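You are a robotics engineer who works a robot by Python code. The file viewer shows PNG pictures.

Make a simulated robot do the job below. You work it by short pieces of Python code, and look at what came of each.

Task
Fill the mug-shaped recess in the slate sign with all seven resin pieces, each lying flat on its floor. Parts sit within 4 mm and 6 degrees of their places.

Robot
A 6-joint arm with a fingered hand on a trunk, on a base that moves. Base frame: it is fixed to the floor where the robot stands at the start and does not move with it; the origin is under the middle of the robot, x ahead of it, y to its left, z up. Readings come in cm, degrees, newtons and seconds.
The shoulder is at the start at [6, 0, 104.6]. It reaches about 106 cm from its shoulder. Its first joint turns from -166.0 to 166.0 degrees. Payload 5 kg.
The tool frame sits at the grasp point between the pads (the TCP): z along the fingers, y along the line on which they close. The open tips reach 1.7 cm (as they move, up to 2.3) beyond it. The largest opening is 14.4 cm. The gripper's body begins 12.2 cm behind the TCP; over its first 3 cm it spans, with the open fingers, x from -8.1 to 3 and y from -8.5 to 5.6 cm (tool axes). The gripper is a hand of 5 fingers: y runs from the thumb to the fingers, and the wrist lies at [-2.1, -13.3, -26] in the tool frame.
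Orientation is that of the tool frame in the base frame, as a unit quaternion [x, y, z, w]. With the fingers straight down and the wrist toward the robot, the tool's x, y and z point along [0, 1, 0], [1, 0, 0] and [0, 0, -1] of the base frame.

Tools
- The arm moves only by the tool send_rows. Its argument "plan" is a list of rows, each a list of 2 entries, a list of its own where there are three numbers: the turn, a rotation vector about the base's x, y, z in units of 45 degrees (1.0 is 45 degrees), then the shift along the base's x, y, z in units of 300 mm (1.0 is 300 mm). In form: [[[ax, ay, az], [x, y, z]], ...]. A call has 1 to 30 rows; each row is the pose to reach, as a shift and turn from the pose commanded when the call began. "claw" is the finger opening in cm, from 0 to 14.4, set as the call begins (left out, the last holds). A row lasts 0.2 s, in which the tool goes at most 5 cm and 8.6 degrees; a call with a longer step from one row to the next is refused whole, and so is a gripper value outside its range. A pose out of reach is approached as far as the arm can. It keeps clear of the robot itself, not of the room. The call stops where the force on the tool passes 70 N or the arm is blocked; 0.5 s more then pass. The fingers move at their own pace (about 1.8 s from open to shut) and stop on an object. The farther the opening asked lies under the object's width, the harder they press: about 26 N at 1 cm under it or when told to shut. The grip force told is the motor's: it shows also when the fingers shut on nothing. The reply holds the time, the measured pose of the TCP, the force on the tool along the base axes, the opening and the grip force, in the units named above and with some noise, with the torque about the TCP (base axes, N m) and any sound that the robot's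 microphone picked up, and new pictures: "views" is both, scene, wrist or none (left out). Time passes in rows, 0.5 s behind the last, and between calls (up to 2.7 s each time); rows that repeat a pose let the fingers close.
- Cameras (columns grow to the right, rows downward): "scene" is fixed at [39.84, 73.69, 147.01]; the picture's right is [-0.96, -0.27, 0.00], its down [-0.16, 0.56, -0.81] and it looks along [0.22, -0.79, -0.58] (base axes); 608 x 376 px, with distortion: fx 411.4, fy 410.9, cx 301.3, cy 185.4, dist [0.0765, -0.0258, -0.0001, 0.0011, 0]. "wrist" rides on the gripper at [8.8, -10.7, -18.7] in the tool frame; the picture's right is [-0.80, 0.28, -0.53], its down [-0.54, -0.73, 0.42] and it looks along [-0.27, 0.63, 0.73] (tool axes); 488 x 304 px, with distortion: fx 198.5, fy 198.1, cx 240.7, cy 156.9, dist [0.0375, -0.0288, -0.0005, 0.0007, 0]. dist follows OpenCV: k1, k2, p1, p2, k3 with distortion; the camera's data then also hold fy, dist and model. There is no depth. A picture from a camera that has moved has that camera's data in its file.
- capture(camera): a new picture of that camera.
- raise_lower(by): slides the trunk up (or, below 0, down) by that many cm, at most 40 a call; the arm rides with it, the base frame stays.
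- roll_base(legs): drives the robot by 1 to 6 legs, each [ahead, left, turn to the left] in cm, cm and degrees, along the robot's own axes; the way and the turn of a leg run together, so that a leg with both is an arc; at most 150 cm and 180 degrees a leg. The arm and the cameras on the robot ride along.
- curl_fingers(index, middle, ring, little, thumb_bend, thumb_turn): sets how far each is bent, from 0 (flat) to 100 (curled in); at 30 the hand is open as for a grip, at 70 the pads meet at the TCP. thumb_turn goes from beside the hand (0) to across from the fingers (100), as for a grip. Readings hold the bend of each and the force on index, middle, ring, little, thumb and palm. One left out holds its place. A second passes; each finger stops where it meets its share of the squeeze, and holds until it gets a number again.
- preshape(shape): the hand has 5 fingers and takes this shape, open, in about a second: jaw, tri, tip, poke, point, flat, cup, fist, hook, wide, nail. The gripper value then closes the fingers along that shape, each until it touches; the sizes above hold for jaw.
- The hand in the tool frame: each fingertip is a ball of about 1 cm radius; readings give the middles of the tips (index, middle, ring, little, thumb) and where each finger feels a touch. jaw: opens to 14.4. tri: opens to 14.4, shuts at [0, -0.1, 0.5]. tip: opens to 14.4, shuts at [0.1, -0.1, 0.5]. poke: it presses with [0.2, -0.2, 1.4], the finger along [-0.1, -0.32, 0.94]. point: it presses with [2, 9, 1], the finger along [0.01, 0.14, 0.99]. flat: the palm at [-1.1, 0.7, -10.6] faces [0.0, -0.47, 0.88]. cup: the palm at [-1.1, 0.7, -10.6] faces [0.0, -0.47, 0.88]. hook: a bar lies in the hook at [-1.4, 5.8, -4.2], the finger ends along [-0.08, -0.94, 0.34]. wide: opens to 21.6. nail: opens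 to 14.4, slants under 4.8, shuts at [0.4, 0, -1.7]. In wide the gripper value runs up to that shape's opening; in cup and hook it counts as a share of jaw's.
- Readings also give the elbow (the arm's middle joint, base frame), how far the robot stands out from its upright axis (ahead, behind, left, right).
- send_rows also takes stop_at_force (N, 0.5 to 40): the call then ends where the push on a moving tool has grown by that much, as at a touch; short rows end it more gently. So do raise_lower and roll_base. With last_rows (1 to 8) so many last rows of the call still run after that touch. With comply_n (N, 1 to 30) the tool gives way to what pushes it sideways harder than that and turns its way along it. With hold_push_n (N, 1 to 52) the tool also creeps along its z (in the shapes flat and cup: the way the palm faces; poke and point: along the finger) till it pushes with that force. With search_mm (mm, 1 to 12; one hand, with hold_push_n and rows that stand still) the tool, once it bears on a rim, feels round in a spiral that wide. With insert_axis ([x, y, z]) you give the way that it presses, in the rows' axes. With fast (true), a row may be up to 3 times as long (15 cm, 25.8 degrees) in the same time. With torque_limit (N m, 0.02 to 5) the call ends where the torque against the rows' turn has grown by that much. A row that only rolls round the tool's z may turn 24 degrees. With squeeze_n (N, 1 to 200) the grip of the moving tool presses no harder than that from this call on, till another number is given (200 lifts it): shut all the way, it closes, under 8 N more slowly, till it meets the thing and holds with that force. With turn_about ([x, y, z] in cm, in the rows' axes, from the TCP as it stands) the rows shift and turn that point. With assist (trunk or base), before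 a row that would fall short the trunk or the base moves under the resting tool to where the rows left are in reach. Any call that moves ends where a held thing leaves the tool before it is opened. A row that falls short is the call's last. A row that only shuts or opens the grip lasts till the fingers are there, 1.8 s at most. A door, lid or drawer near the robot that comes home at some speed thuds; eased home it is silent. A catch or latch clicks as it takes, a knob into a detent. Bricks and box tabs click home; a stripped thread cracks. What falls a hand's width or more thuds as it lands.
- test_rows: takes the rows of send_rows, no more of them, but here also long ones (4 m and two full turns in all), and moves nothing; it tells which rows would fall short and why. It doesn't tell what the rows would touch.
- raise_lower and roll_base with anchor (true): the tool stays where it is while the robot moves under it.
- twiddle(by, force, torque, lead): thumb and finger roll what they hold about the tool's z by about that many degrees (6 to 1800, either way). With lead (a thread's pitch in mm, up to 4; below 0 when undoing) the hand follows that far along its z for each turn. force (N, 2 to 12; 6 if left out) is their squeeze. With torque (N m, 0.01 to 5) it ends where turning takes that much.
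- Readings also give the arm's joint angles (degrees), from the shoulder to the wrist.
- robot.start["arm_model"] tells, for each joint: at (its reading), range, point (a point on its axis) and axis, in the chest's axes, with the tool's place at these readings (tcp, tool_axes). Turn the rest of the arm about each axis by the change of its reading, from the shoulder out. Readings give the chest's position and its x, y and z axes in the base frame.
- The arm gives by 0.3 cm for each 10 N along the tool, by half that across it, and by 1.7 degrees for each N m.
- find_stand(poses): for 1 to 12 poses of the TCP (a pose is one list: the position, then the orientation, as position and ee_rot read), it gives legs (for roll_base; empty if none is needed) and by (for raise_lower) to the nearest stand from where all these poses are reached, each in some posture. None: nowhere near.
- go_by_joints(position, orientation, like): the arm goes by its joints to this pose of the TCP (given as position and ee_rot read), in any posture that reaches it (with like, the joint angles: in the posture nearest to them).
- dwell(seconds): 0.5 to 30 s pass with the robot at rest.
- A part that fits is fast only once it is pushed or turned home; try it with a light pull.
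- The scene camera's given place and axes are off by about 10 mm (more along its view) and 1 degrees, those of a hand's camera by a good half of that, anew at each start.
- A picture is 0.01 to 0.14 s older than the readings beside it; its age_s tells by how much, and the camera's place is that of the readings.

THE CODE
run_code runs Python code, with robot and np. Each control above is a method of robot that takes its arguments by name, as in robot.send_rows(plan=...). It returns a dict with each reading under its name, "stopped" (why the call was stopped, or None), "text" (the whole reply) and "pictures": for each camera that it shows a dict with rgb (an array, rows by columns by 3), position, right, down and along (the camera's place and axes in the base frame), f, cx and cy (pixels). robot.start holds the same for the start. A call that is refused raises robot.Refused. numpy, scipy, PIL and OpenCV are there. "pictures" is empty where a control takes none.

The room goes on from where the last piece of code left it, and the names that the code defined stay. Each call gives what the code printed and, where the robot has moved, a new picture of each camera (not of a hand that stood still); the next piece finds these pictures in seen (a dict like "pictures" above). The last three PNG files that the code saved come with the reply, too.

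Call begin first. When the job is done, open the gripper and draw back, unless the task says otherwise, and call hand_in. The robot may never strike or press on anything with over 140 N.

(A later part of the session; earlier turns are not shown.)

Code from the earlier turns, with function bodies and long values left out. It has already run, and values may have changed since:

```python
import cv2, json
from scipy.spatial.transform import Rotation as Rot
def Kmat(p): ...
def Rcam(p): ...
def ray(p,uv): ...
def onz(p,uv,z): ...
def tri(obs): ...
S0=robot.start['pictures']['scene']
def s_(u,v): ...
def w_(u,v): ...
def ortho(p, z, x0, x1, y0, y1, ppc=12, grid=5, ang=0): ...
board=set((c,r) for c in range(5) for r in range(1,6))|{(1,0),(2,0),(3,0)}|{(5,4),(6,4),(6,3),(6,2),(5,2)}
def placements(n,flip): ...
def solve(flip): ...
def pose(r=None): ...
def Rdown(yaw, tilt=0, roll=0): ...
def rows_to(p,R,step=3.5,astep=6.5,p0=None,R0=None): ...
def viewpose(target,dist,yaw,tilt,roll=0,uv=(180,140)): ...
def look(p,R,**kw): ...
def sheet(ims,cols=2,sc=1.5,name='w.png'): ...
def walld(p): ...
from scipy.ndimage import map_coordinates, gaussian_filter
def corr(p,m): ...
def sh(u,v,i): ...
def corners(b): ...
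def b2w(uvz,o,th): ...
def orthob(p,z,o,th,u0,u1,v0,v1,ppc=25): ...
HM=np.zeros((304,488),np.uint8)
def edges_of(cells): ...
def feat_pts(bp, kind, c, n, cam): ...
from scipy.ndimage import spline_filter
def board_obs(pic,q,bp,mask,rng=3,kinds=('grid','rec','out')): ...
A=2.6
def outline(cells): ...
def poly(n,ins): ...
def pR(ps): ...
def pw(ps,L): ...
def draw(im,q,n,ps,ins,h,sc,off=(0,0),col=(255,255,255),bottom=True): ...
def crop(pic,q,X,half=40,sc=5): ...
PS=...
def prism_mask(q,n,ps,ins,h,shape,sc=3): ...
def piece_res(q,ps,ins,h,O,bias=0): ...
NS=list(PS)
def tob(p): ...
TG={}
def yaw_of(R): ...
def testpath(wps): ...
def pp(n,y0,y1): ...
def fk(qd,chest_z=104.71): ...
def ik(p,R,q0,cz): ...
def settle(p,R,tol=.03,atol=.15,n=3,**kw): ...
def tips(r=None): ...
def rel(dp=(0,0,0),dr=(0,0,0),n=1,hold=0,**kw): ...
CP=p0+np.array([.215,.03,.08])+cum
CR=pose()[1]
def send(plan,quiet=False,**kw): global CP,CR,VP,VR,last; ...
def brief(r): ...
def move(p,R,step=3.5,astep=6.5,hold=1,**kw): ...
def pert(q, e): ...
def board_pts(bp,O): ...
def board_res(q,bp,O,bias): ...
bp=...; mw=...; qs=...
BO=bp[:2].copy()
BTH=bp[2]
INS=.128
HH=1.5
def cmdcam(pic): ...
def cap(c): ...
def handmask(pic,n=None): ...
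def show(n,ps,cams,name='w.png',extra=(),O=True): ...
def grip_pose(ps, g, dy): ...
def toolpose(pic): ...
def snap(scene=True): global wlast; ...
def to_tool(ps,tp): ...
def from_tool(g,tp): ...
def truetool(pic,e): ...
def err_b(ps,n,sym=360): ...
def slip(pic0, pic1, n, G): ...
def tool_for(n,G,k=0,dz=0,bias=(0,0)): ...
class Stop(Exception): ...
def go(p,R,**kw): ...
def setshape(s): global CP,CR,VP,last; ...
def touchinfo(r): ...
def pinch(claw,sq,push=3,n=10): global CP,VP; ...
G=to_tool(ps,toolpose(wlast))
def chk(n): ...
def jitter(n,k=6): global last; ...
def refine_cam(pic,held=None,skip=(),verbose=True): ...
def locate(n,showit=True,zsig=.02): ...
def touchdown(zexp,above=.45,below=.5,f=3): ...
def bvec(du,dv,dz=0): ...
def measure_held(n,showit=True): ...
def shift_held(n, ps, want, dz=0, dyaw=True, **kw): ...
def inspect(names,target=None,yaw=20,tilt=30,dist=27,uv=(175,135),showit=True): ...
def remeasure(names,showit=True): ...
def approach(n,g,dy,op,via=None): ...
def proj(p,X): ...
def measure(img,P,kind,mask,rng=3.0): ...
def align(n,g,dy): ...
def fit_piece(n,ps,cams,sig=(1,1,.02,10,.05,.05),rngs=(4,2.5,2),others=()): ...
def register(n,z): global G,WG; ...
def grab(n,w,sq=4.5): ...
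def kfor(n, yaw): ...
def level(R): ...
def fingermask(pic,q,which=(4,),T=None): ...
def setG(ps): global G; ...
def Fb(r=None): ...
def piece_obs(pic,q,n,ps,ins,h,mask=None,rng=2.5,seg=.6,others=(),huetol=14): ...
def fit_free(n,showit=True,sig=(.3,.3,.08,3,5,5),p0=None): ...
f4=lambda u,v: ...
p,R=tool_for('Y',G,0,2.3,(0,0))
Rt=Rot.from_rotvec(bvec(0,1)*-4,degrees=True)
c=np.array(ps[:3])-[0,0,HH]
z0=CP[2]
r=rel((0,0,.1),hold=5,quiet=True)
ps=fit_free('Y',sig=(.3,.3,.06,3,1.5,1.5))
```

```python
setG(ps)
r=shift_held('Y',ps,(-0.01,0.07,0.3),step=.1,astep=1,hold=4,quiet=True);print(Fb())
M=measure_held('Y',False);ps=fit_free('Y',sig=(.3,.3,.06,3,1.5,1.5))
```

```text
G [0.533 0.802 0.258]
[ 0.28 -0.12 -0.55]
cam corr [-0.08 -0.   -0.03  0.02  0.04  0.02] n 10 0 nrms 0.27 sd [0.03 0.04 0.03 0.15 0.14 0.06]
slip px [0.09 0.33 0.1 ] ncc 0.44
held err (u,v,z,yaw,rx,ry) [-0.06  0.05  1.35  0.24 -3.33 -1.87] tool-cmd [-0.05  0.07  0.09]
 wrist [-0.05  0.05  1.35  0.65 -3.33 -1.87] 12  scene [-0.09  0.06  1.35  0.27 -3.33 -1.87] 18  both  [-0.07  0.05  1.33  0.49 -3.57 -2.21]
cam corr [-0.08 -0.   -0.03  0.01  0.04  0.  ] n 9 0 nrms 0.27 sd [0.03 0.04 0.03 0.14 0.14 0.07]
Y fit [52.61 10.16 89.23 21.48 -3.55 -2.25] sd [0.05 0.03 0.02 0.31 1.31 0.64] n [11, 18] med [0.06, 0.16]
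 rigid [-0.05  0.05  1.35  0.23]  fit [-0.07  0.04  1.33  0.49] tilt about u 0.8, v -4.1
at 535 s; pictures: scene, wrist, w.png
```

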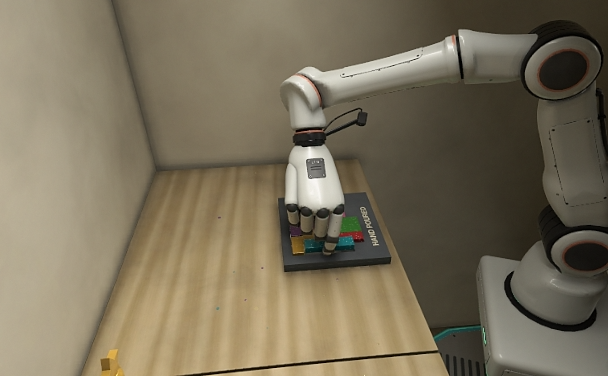

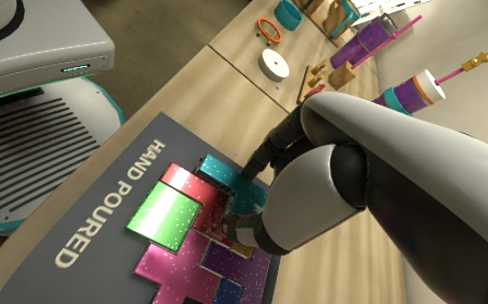

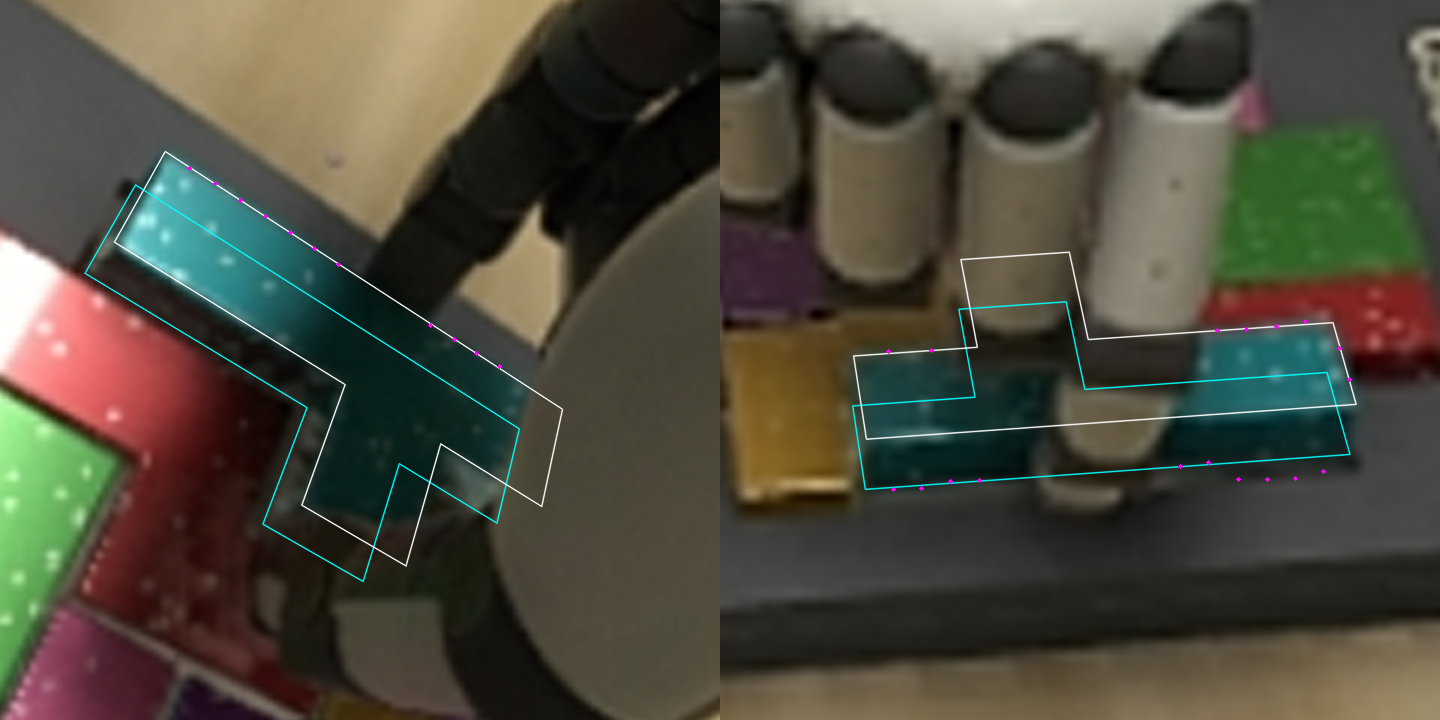

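```python
r=rel(bvec(.06,.04,-.02),hold=4,quiet=True);print(Fb())
r=rel(hold=4,claw=5.6);print(Fb(),r.get('touch'))
go(CP+[0,0,2.5],CR,step=.5,quiet=True);go(CP+[0,0,3],CR,quiet=True)
PS['Y']=list(TG['Y'])
go(CP+[0,-3,1],Rdown(55,12),quiet=True)
cams=inspect(NS,target=[*b2w([7,8,0],BO,BTH)[0][:2],87],yaw=-5,tilt=18,dist=29,uv=(165,130))
```

```text
[-0.5  -1.03 -0.08]
t 538.2 p [53.7   9.49 89.58] cmd [53.53  9.52 89.44] yaw 112.3/112.4 F [-0.13, -0.02, -0.19] open 5.41 gf 0.1 ff 0.0 0.1 stop  
[-0.03 -0.13 -0.19] None
cam corr [-0.05 -0.05  0.05 -0.04 -0.02  0.07] n 23 0 nrms 0.52 sd [0.03 0.02 0.04 0.1  0.13 0.05]
N flat [ 0.07  0.23  0.04  0.41 -0.   -0.  ] [25, 19] [np.float64(0.22), np.float64(0.42)] free [ 0.07  0.06  0.32  0.79  5.73 -0.75]
V flat [ 0.08 -0.04  0.02  0.44 -0.   -0.  ] [21, 22] [np.float64(0.06), np.float64(0.22)] free [ 0.04 -0.08  0.14  0.5   1.11  0.44]
T flat [0.13 0.   0.03 0.86 0.   0.  ] [22, 24] [np.float64(0.28), np.float64(0.37)] free [ 0.14 -0.15  0.22  1.93  3.8  -0.97]
S flat [-0.04  0.07  0.03 -0.09 -0.   -0.  ] [18, 17] [np.float64(0.22), np.float64(0.35)] free [-0.02  0.04  0.16  0.13  0.33  1.98]
O flat [ 0.08  0.16  0.02 -0.31 -0.   -0.  ] [15, 14] [np.float64(0.29), np.float64(0.75)] free [ 0.23  0.07  0.4  -2.05  8.59  3.36]
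X flat [ 0.12 -0.02  0.02  0.04 -0.   -0.  ] [18, 15] [np.float64(0.15), np.float64(0.24)] free [ 0.07 -0.06  0.12  0.1  -0.18 -0.3 ]
Y flat [ 0.1   0.2   0.03  1.26 -0.   -0.  ] [21, 17] [np.float64(0.05), np.float64(0.22)] free [ 0.13  0.15  0.12  1.17  1.19 -0.1 ]
at 545 s; pictures: scene, wrist, raw.png, w.png
```

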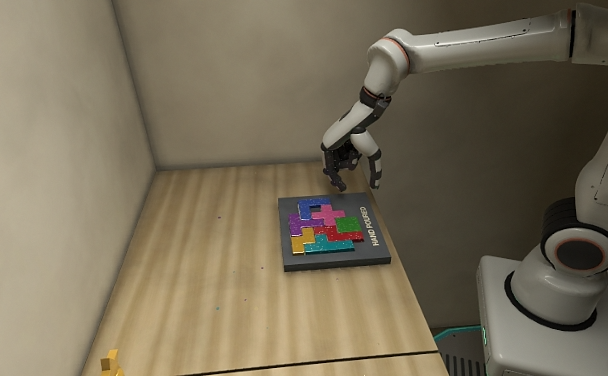

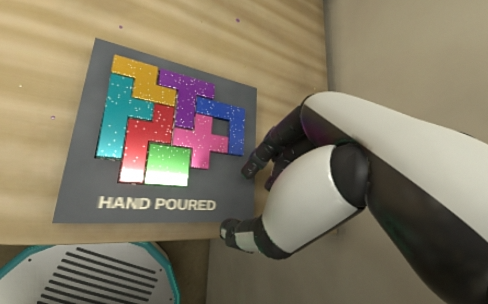

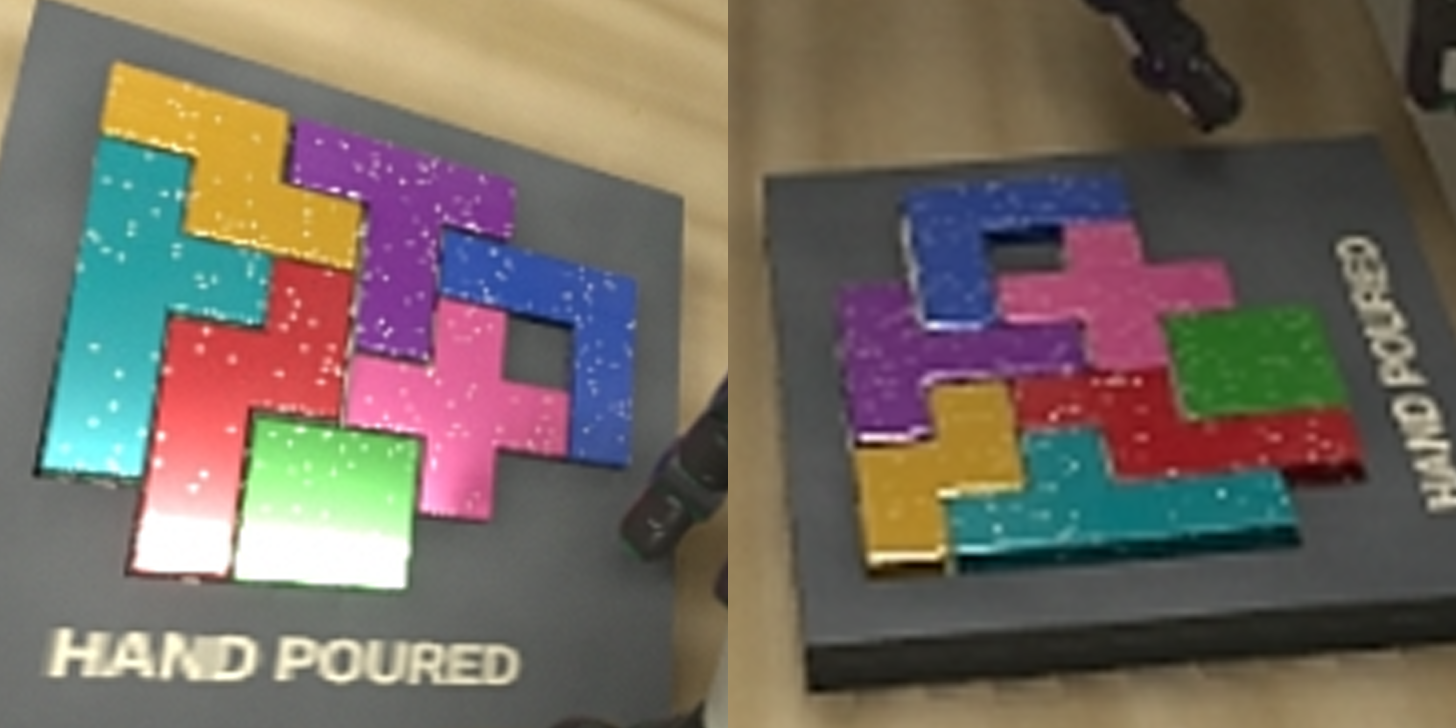

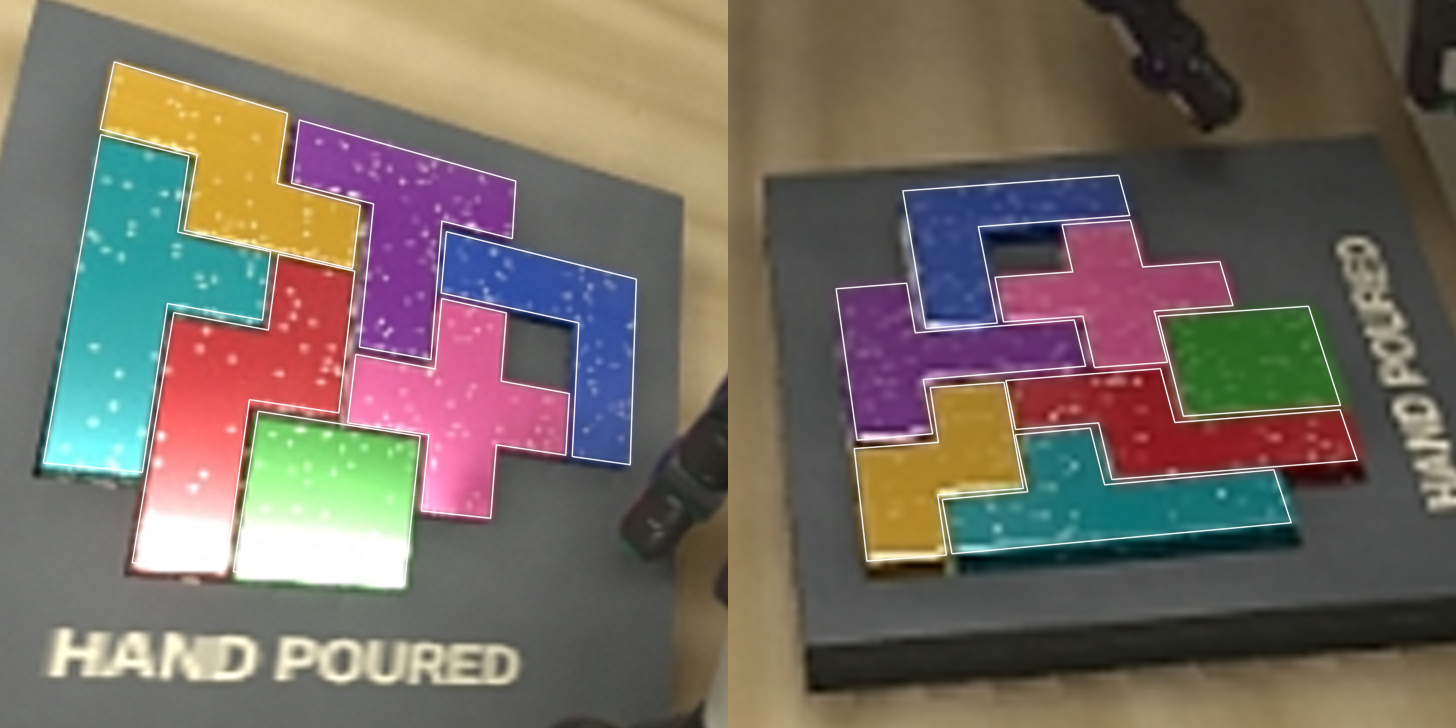

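```python
FV=[(wlast,cams[0][1])]
for yaw,tilt,dist in [(-55,12,29),(20,5,29),(70,12,29),(105,15,29),(20,38,29)]:
    p,R=viewpose([*b2w([8,8,0],BO,BTH)[0][:2],87.5],dist,yaw,tilt,0,(165,135));p[2]=max(p[2],93.5)
    if 40.1-tob(p)[0]<14: print('skip',yaw);continue
    go(p,R,hold=2,quiet=True);snap(False);q,e=refine_cam(wlast,skip=NS);FV.append((wlast,q))
ims=[]
for pic,q in FV:
    im=orthob(pic,0,BO,BTH,0,1,0,1) if 0 else orthob(q,87.95,BO,BTH,-2,20,-2,18,22)
    for n in NS:
        P=tob(pw(TG[n],np.c_[poly(n,INS),np.zeros(len(poly(n,0)))]));uv=np.c_[(P[:,0]+2)*22-.5,(18-P[:,1])*22-.5]
        cv2.polylines(im,[np.round(uv*16).astype(np.int32)],True,(255,255,255),1,cv2.LINE_AA,4)
    ims.append(im)
sheet(ims,3,1)
def hp(p):
    g=np.log(p['rgb'].astype(np.float32).min(2)+25);return spline_filter(cv2.GaussianBlur(g,(0,0),.6)-cv2.GaussianBlur(g,(0,0),2))
H_=[hp(p) for p,q in FV]
from scipy.optimize import minimize
for n in NS:
    L=np.array([(x,y) for x in np.arange(-7,7,.1) for y in np.arange(-7,7,.1) if cv2.pointPolygonTest(poly(n,.45).astype(np.float32),(float(x),float(y)),False)>0])
    X=pw(TG[n],np.c_[L,np.zeros(len(L))]);D=tob(X)-tob(TG[n])
    def sc(x):
        Y=X.copy();Y[:,2]=x[0]+D@np.radians(x[1:]);V=[];K=[]
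        for (p,q),h in zip(FV,H_):
            uv=proj(q,Y);V.append(map_coordinates(h,uv.T[::-1],prefilter=False));K.append(HM[uv[:,1].astype(int).clip(0,303),uv[:,0].astype(int).clip(0,487)]==0)
        s=[np.corrcoef(V[i][K[i]&K[j]],V[j][K[i]&K[j]])[0,1] for i in range(len(V)) for j in range(i) if (K[i]&K[j]).sum()>300]
        return -np.mean(s)
    z=min(np.arange(87.5,89,.05),key=lambda z:sc(np.array([z,0,0])))
    f=minimize(sc,[z,0,0],method='Nelder-Mead',options={'initial_simplex':np.array([[z,0,0],[z+.1,0,0],[z,3,0],[z,0,3]])})
    print(n,'top z %.2f slope u %.1f v %.1f deg'%tuple(f.x),'ncc %.2f'%-f.fun)
```

```text
cam corr [-0.05 -0.06  0.13 -0.02 -0.06 -0.01] n 17 0 nrms 0.47 sd [0.03 0.06 0.04 0.12 0.12 0.08]
cam corr [-0.08  0.06 -0.01 -0.03  0.06  0.04] n 15 0 nrms 0.31 sd [0.06 0.06 0.07 0.1  0.14 0.08]
cam corr [ 0.05 -0.07  0.02  0.02 -0.07  0.04] n 22 0 nrms 0.57 sd [0.03 0.03 0.03 0.12 0.11 0.05]
cam corr [ 0.04  0.09  0.09  0.16 -0.07  0.03] n 21 0 nrms 0.48 sd [0.02 0.05 0.04 0.15 0.11 0.07]
cam corr [-0.04  0.03  0.07  0.08 -0.01  0.04] n 24 0 nrms 0.28 sd [0.03 0.03 0.03 0.11 0.11 0.05]
N top z 87.99 slope u 0.1 v 0.1 deg ncc 0.70
V top z 87.97 slope u -0.1 v -0.2 deg ncc 0.63
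T top z 87.98 slope u 0.5 v 0.0 deg ncc 0.66
S top z 88.03 slope u 0.1 v -1.9 deg ncc 0.64
O top z 87.99 slope u -0.2 v 0.3 deg ncc 0.66
X top z 87.97 slope u 0.2 v 1.0 deg ncc 0.70
Y top z 87.98 slope u 0.6 v 0.5 deg ncc 0.49
at 559 s; pictures: scene, wrist, w.png
```

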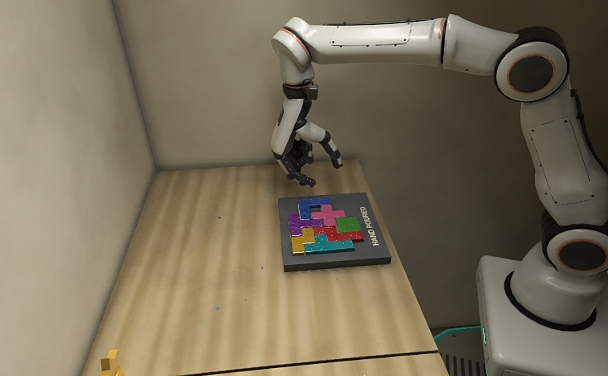

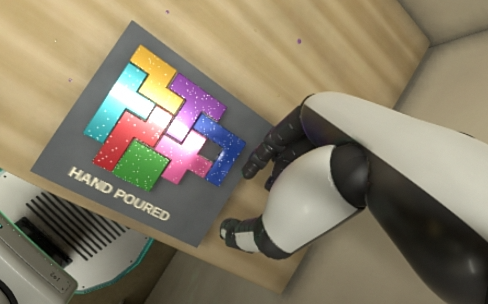

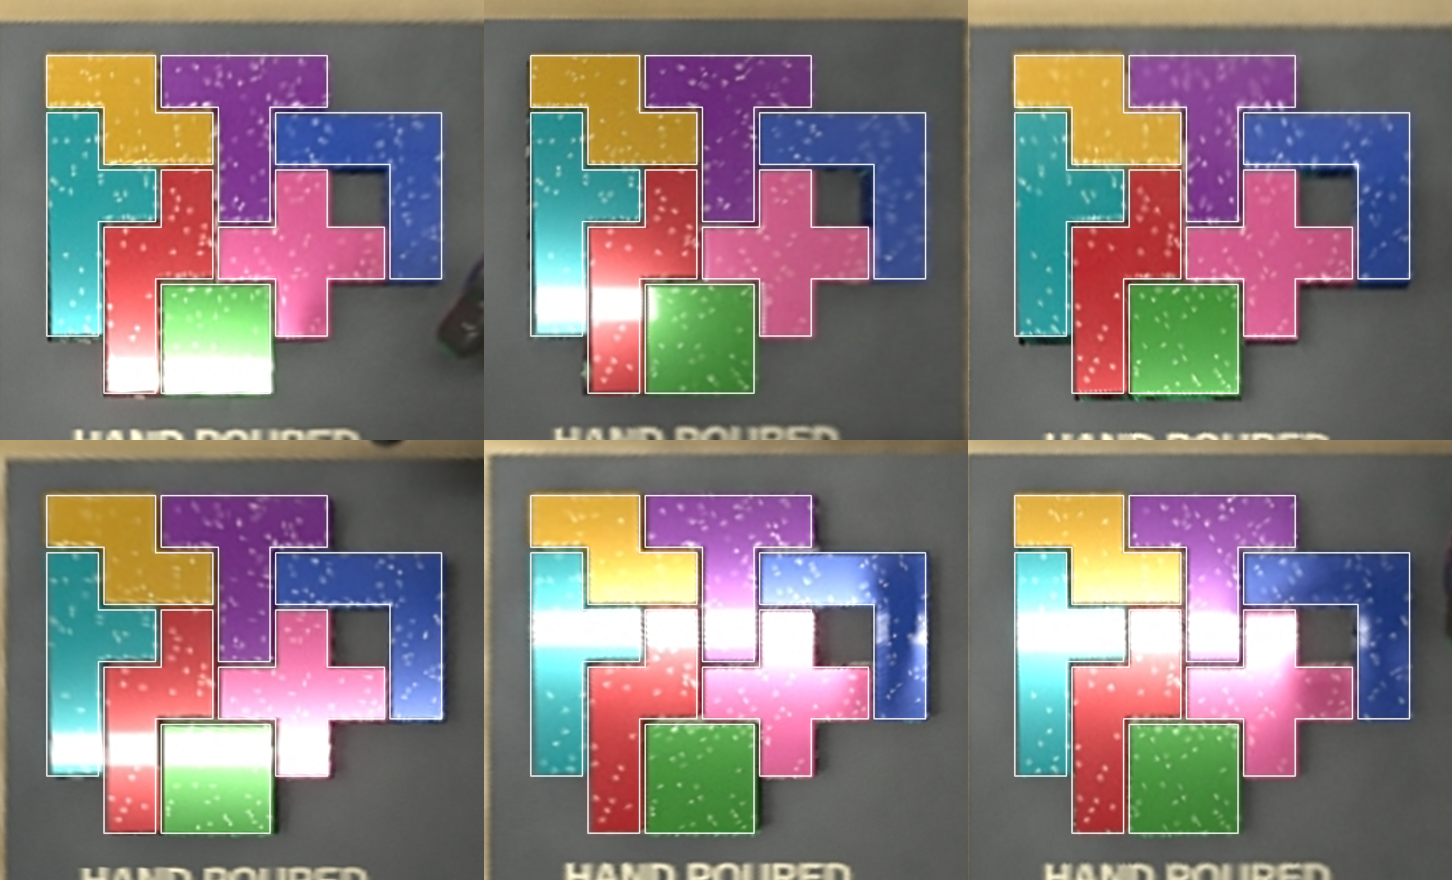

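```python
Z=np.full((6,7),np.nan)
for (cx,cy) in board:
    g=np.array([(x,y) for x in np.arange(-.9,.91,.08) for y in np.arange(-.9,.91,.08)])+(np.array([cx,cy])+.5)*A
    zs=np.arange(87.6,88.5,.02);S=[]
    for z in zs:
        Y=b2w(np.c_[g,np.full(len(g),z)],BO,BTH);V=np.array([map_coordinates(h,proj(q,Y).T[::-1],prefilter=False) for (p,q),h in zip(FV,H_)])
        C=np.corrcoef(V);S.append(np.mean(C[np.triu_indices(len(V),1)]))
    Z[5-cy,cx]=zs[np.argmax(S)]
print((Z-87.98).round(2))
```

```text
[[-0.04 -0.   -0.   -0.    0.04   nan   nan]
 [-0.   -0.06 -0.04  0.02 -0.02 -0.02  0.02]
 [ 0.06 -0.06  0.02 -0.02 -0.     nan -0.04]
 [-0.02  0.02 -0.    0.04 -0.   -0.02 -0.  ]
 [-0.02 -0.04 -0.    0.02 -0.04   nan   nan]
 [  nan  0.02  0.02 -0.     nan   nan   nan]]
at 559 s; pictures: none, as the robot has not moved
```

```python
go(CP+[0,4,8],CR,quiet=True)
go([46,8,112],Rdown(15),quiet=True);r=rel(hold=8,claw=14.4,squeeze_n=200)
s=cap('scene');O=board_obs(s,qs,bp,None,2,kinds=('out',));print('sign edge residual px',np.median(abs(board_res(qs,bp,O,bp[12]))).round(2),len(O))
snap(False);print('tumbler lid px predicted',proj(corr(wlast,mw),[63.7,56.1,103.5]))
sheet([S0['rgb'][140:376,60:420],s['rgb'][140:376,60:420]],1,3.2)
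```

```text
t 568.6 p [ 45.94   8.05 112.07] cmd [ 45.97   8.03 112.04] yaw 15.1/15.0 F [-0.04, 0.01, 0.03] open 13.09 gf 0.0 ff 0.0 0.1 stop  
sign edge residual px 0.06 16
tumbler lid px predicted [[ 83.321 -37.609]]
at 570 s; pictures: scene, wrist, w.png
```

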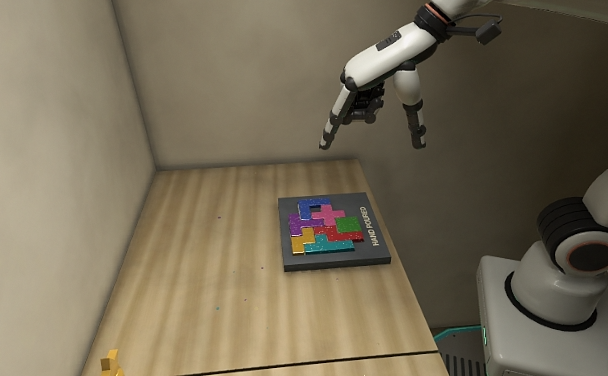

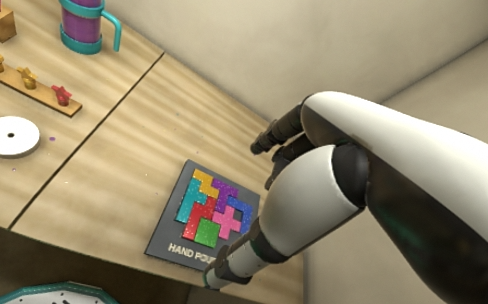

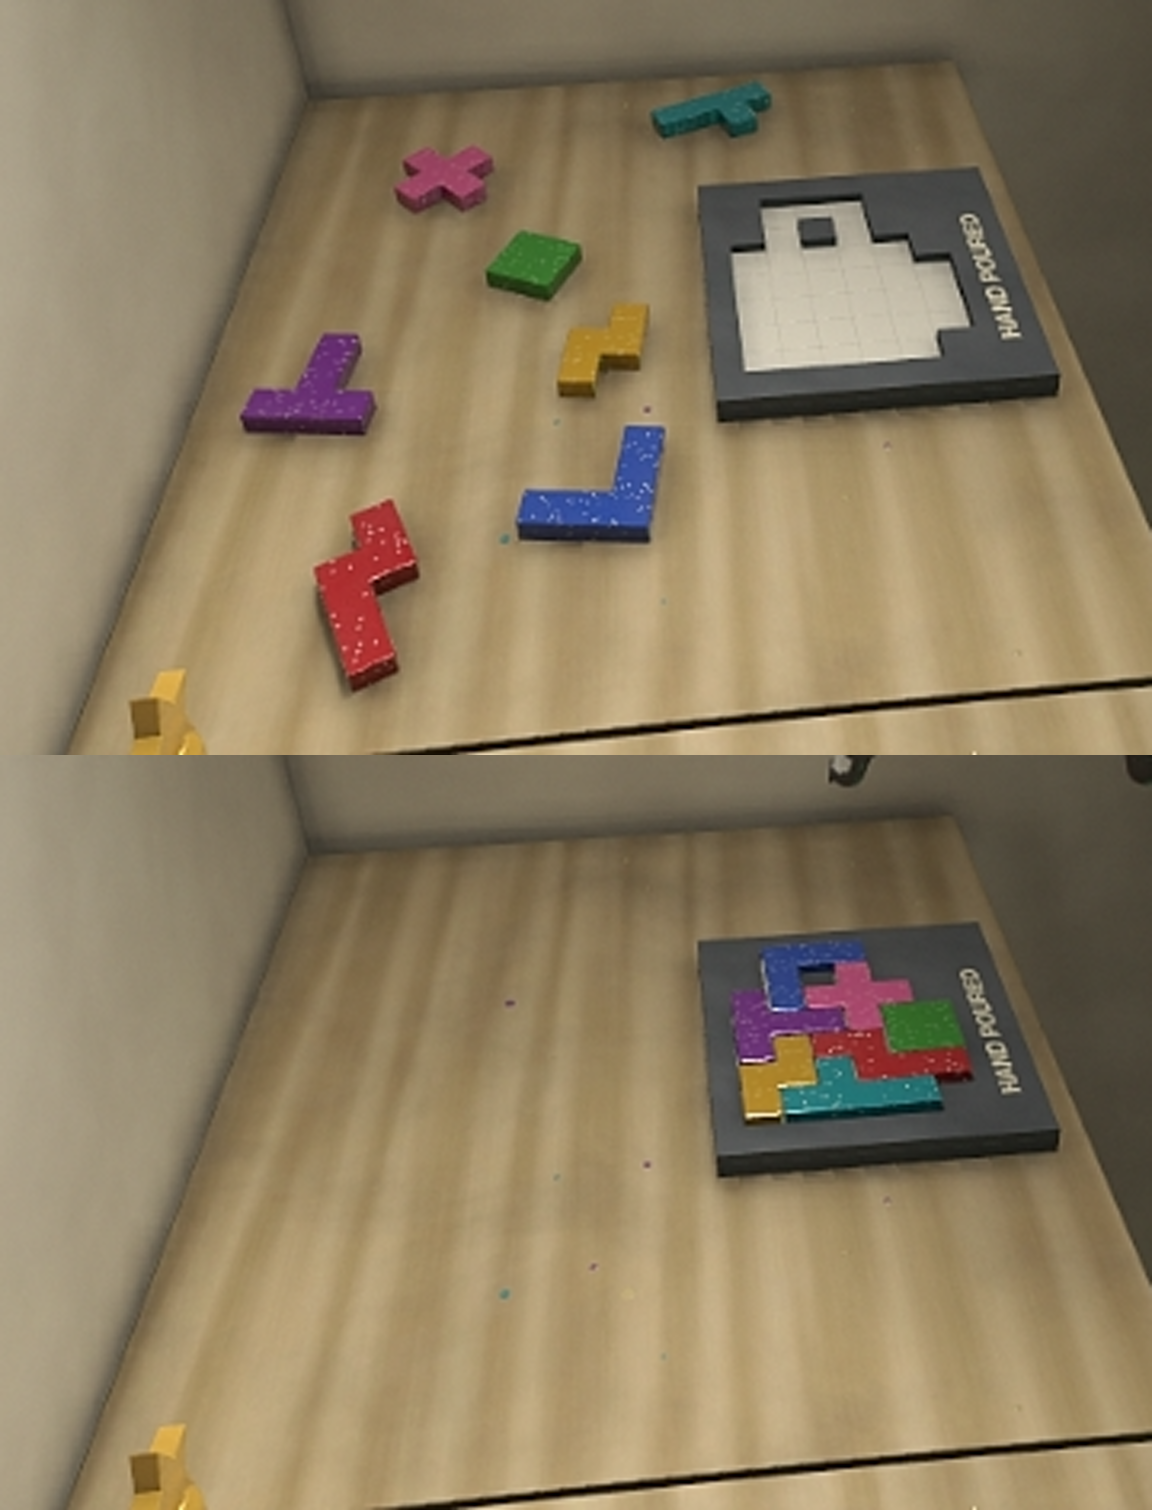

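Request:
hand_in()

```text
Handed in.
```

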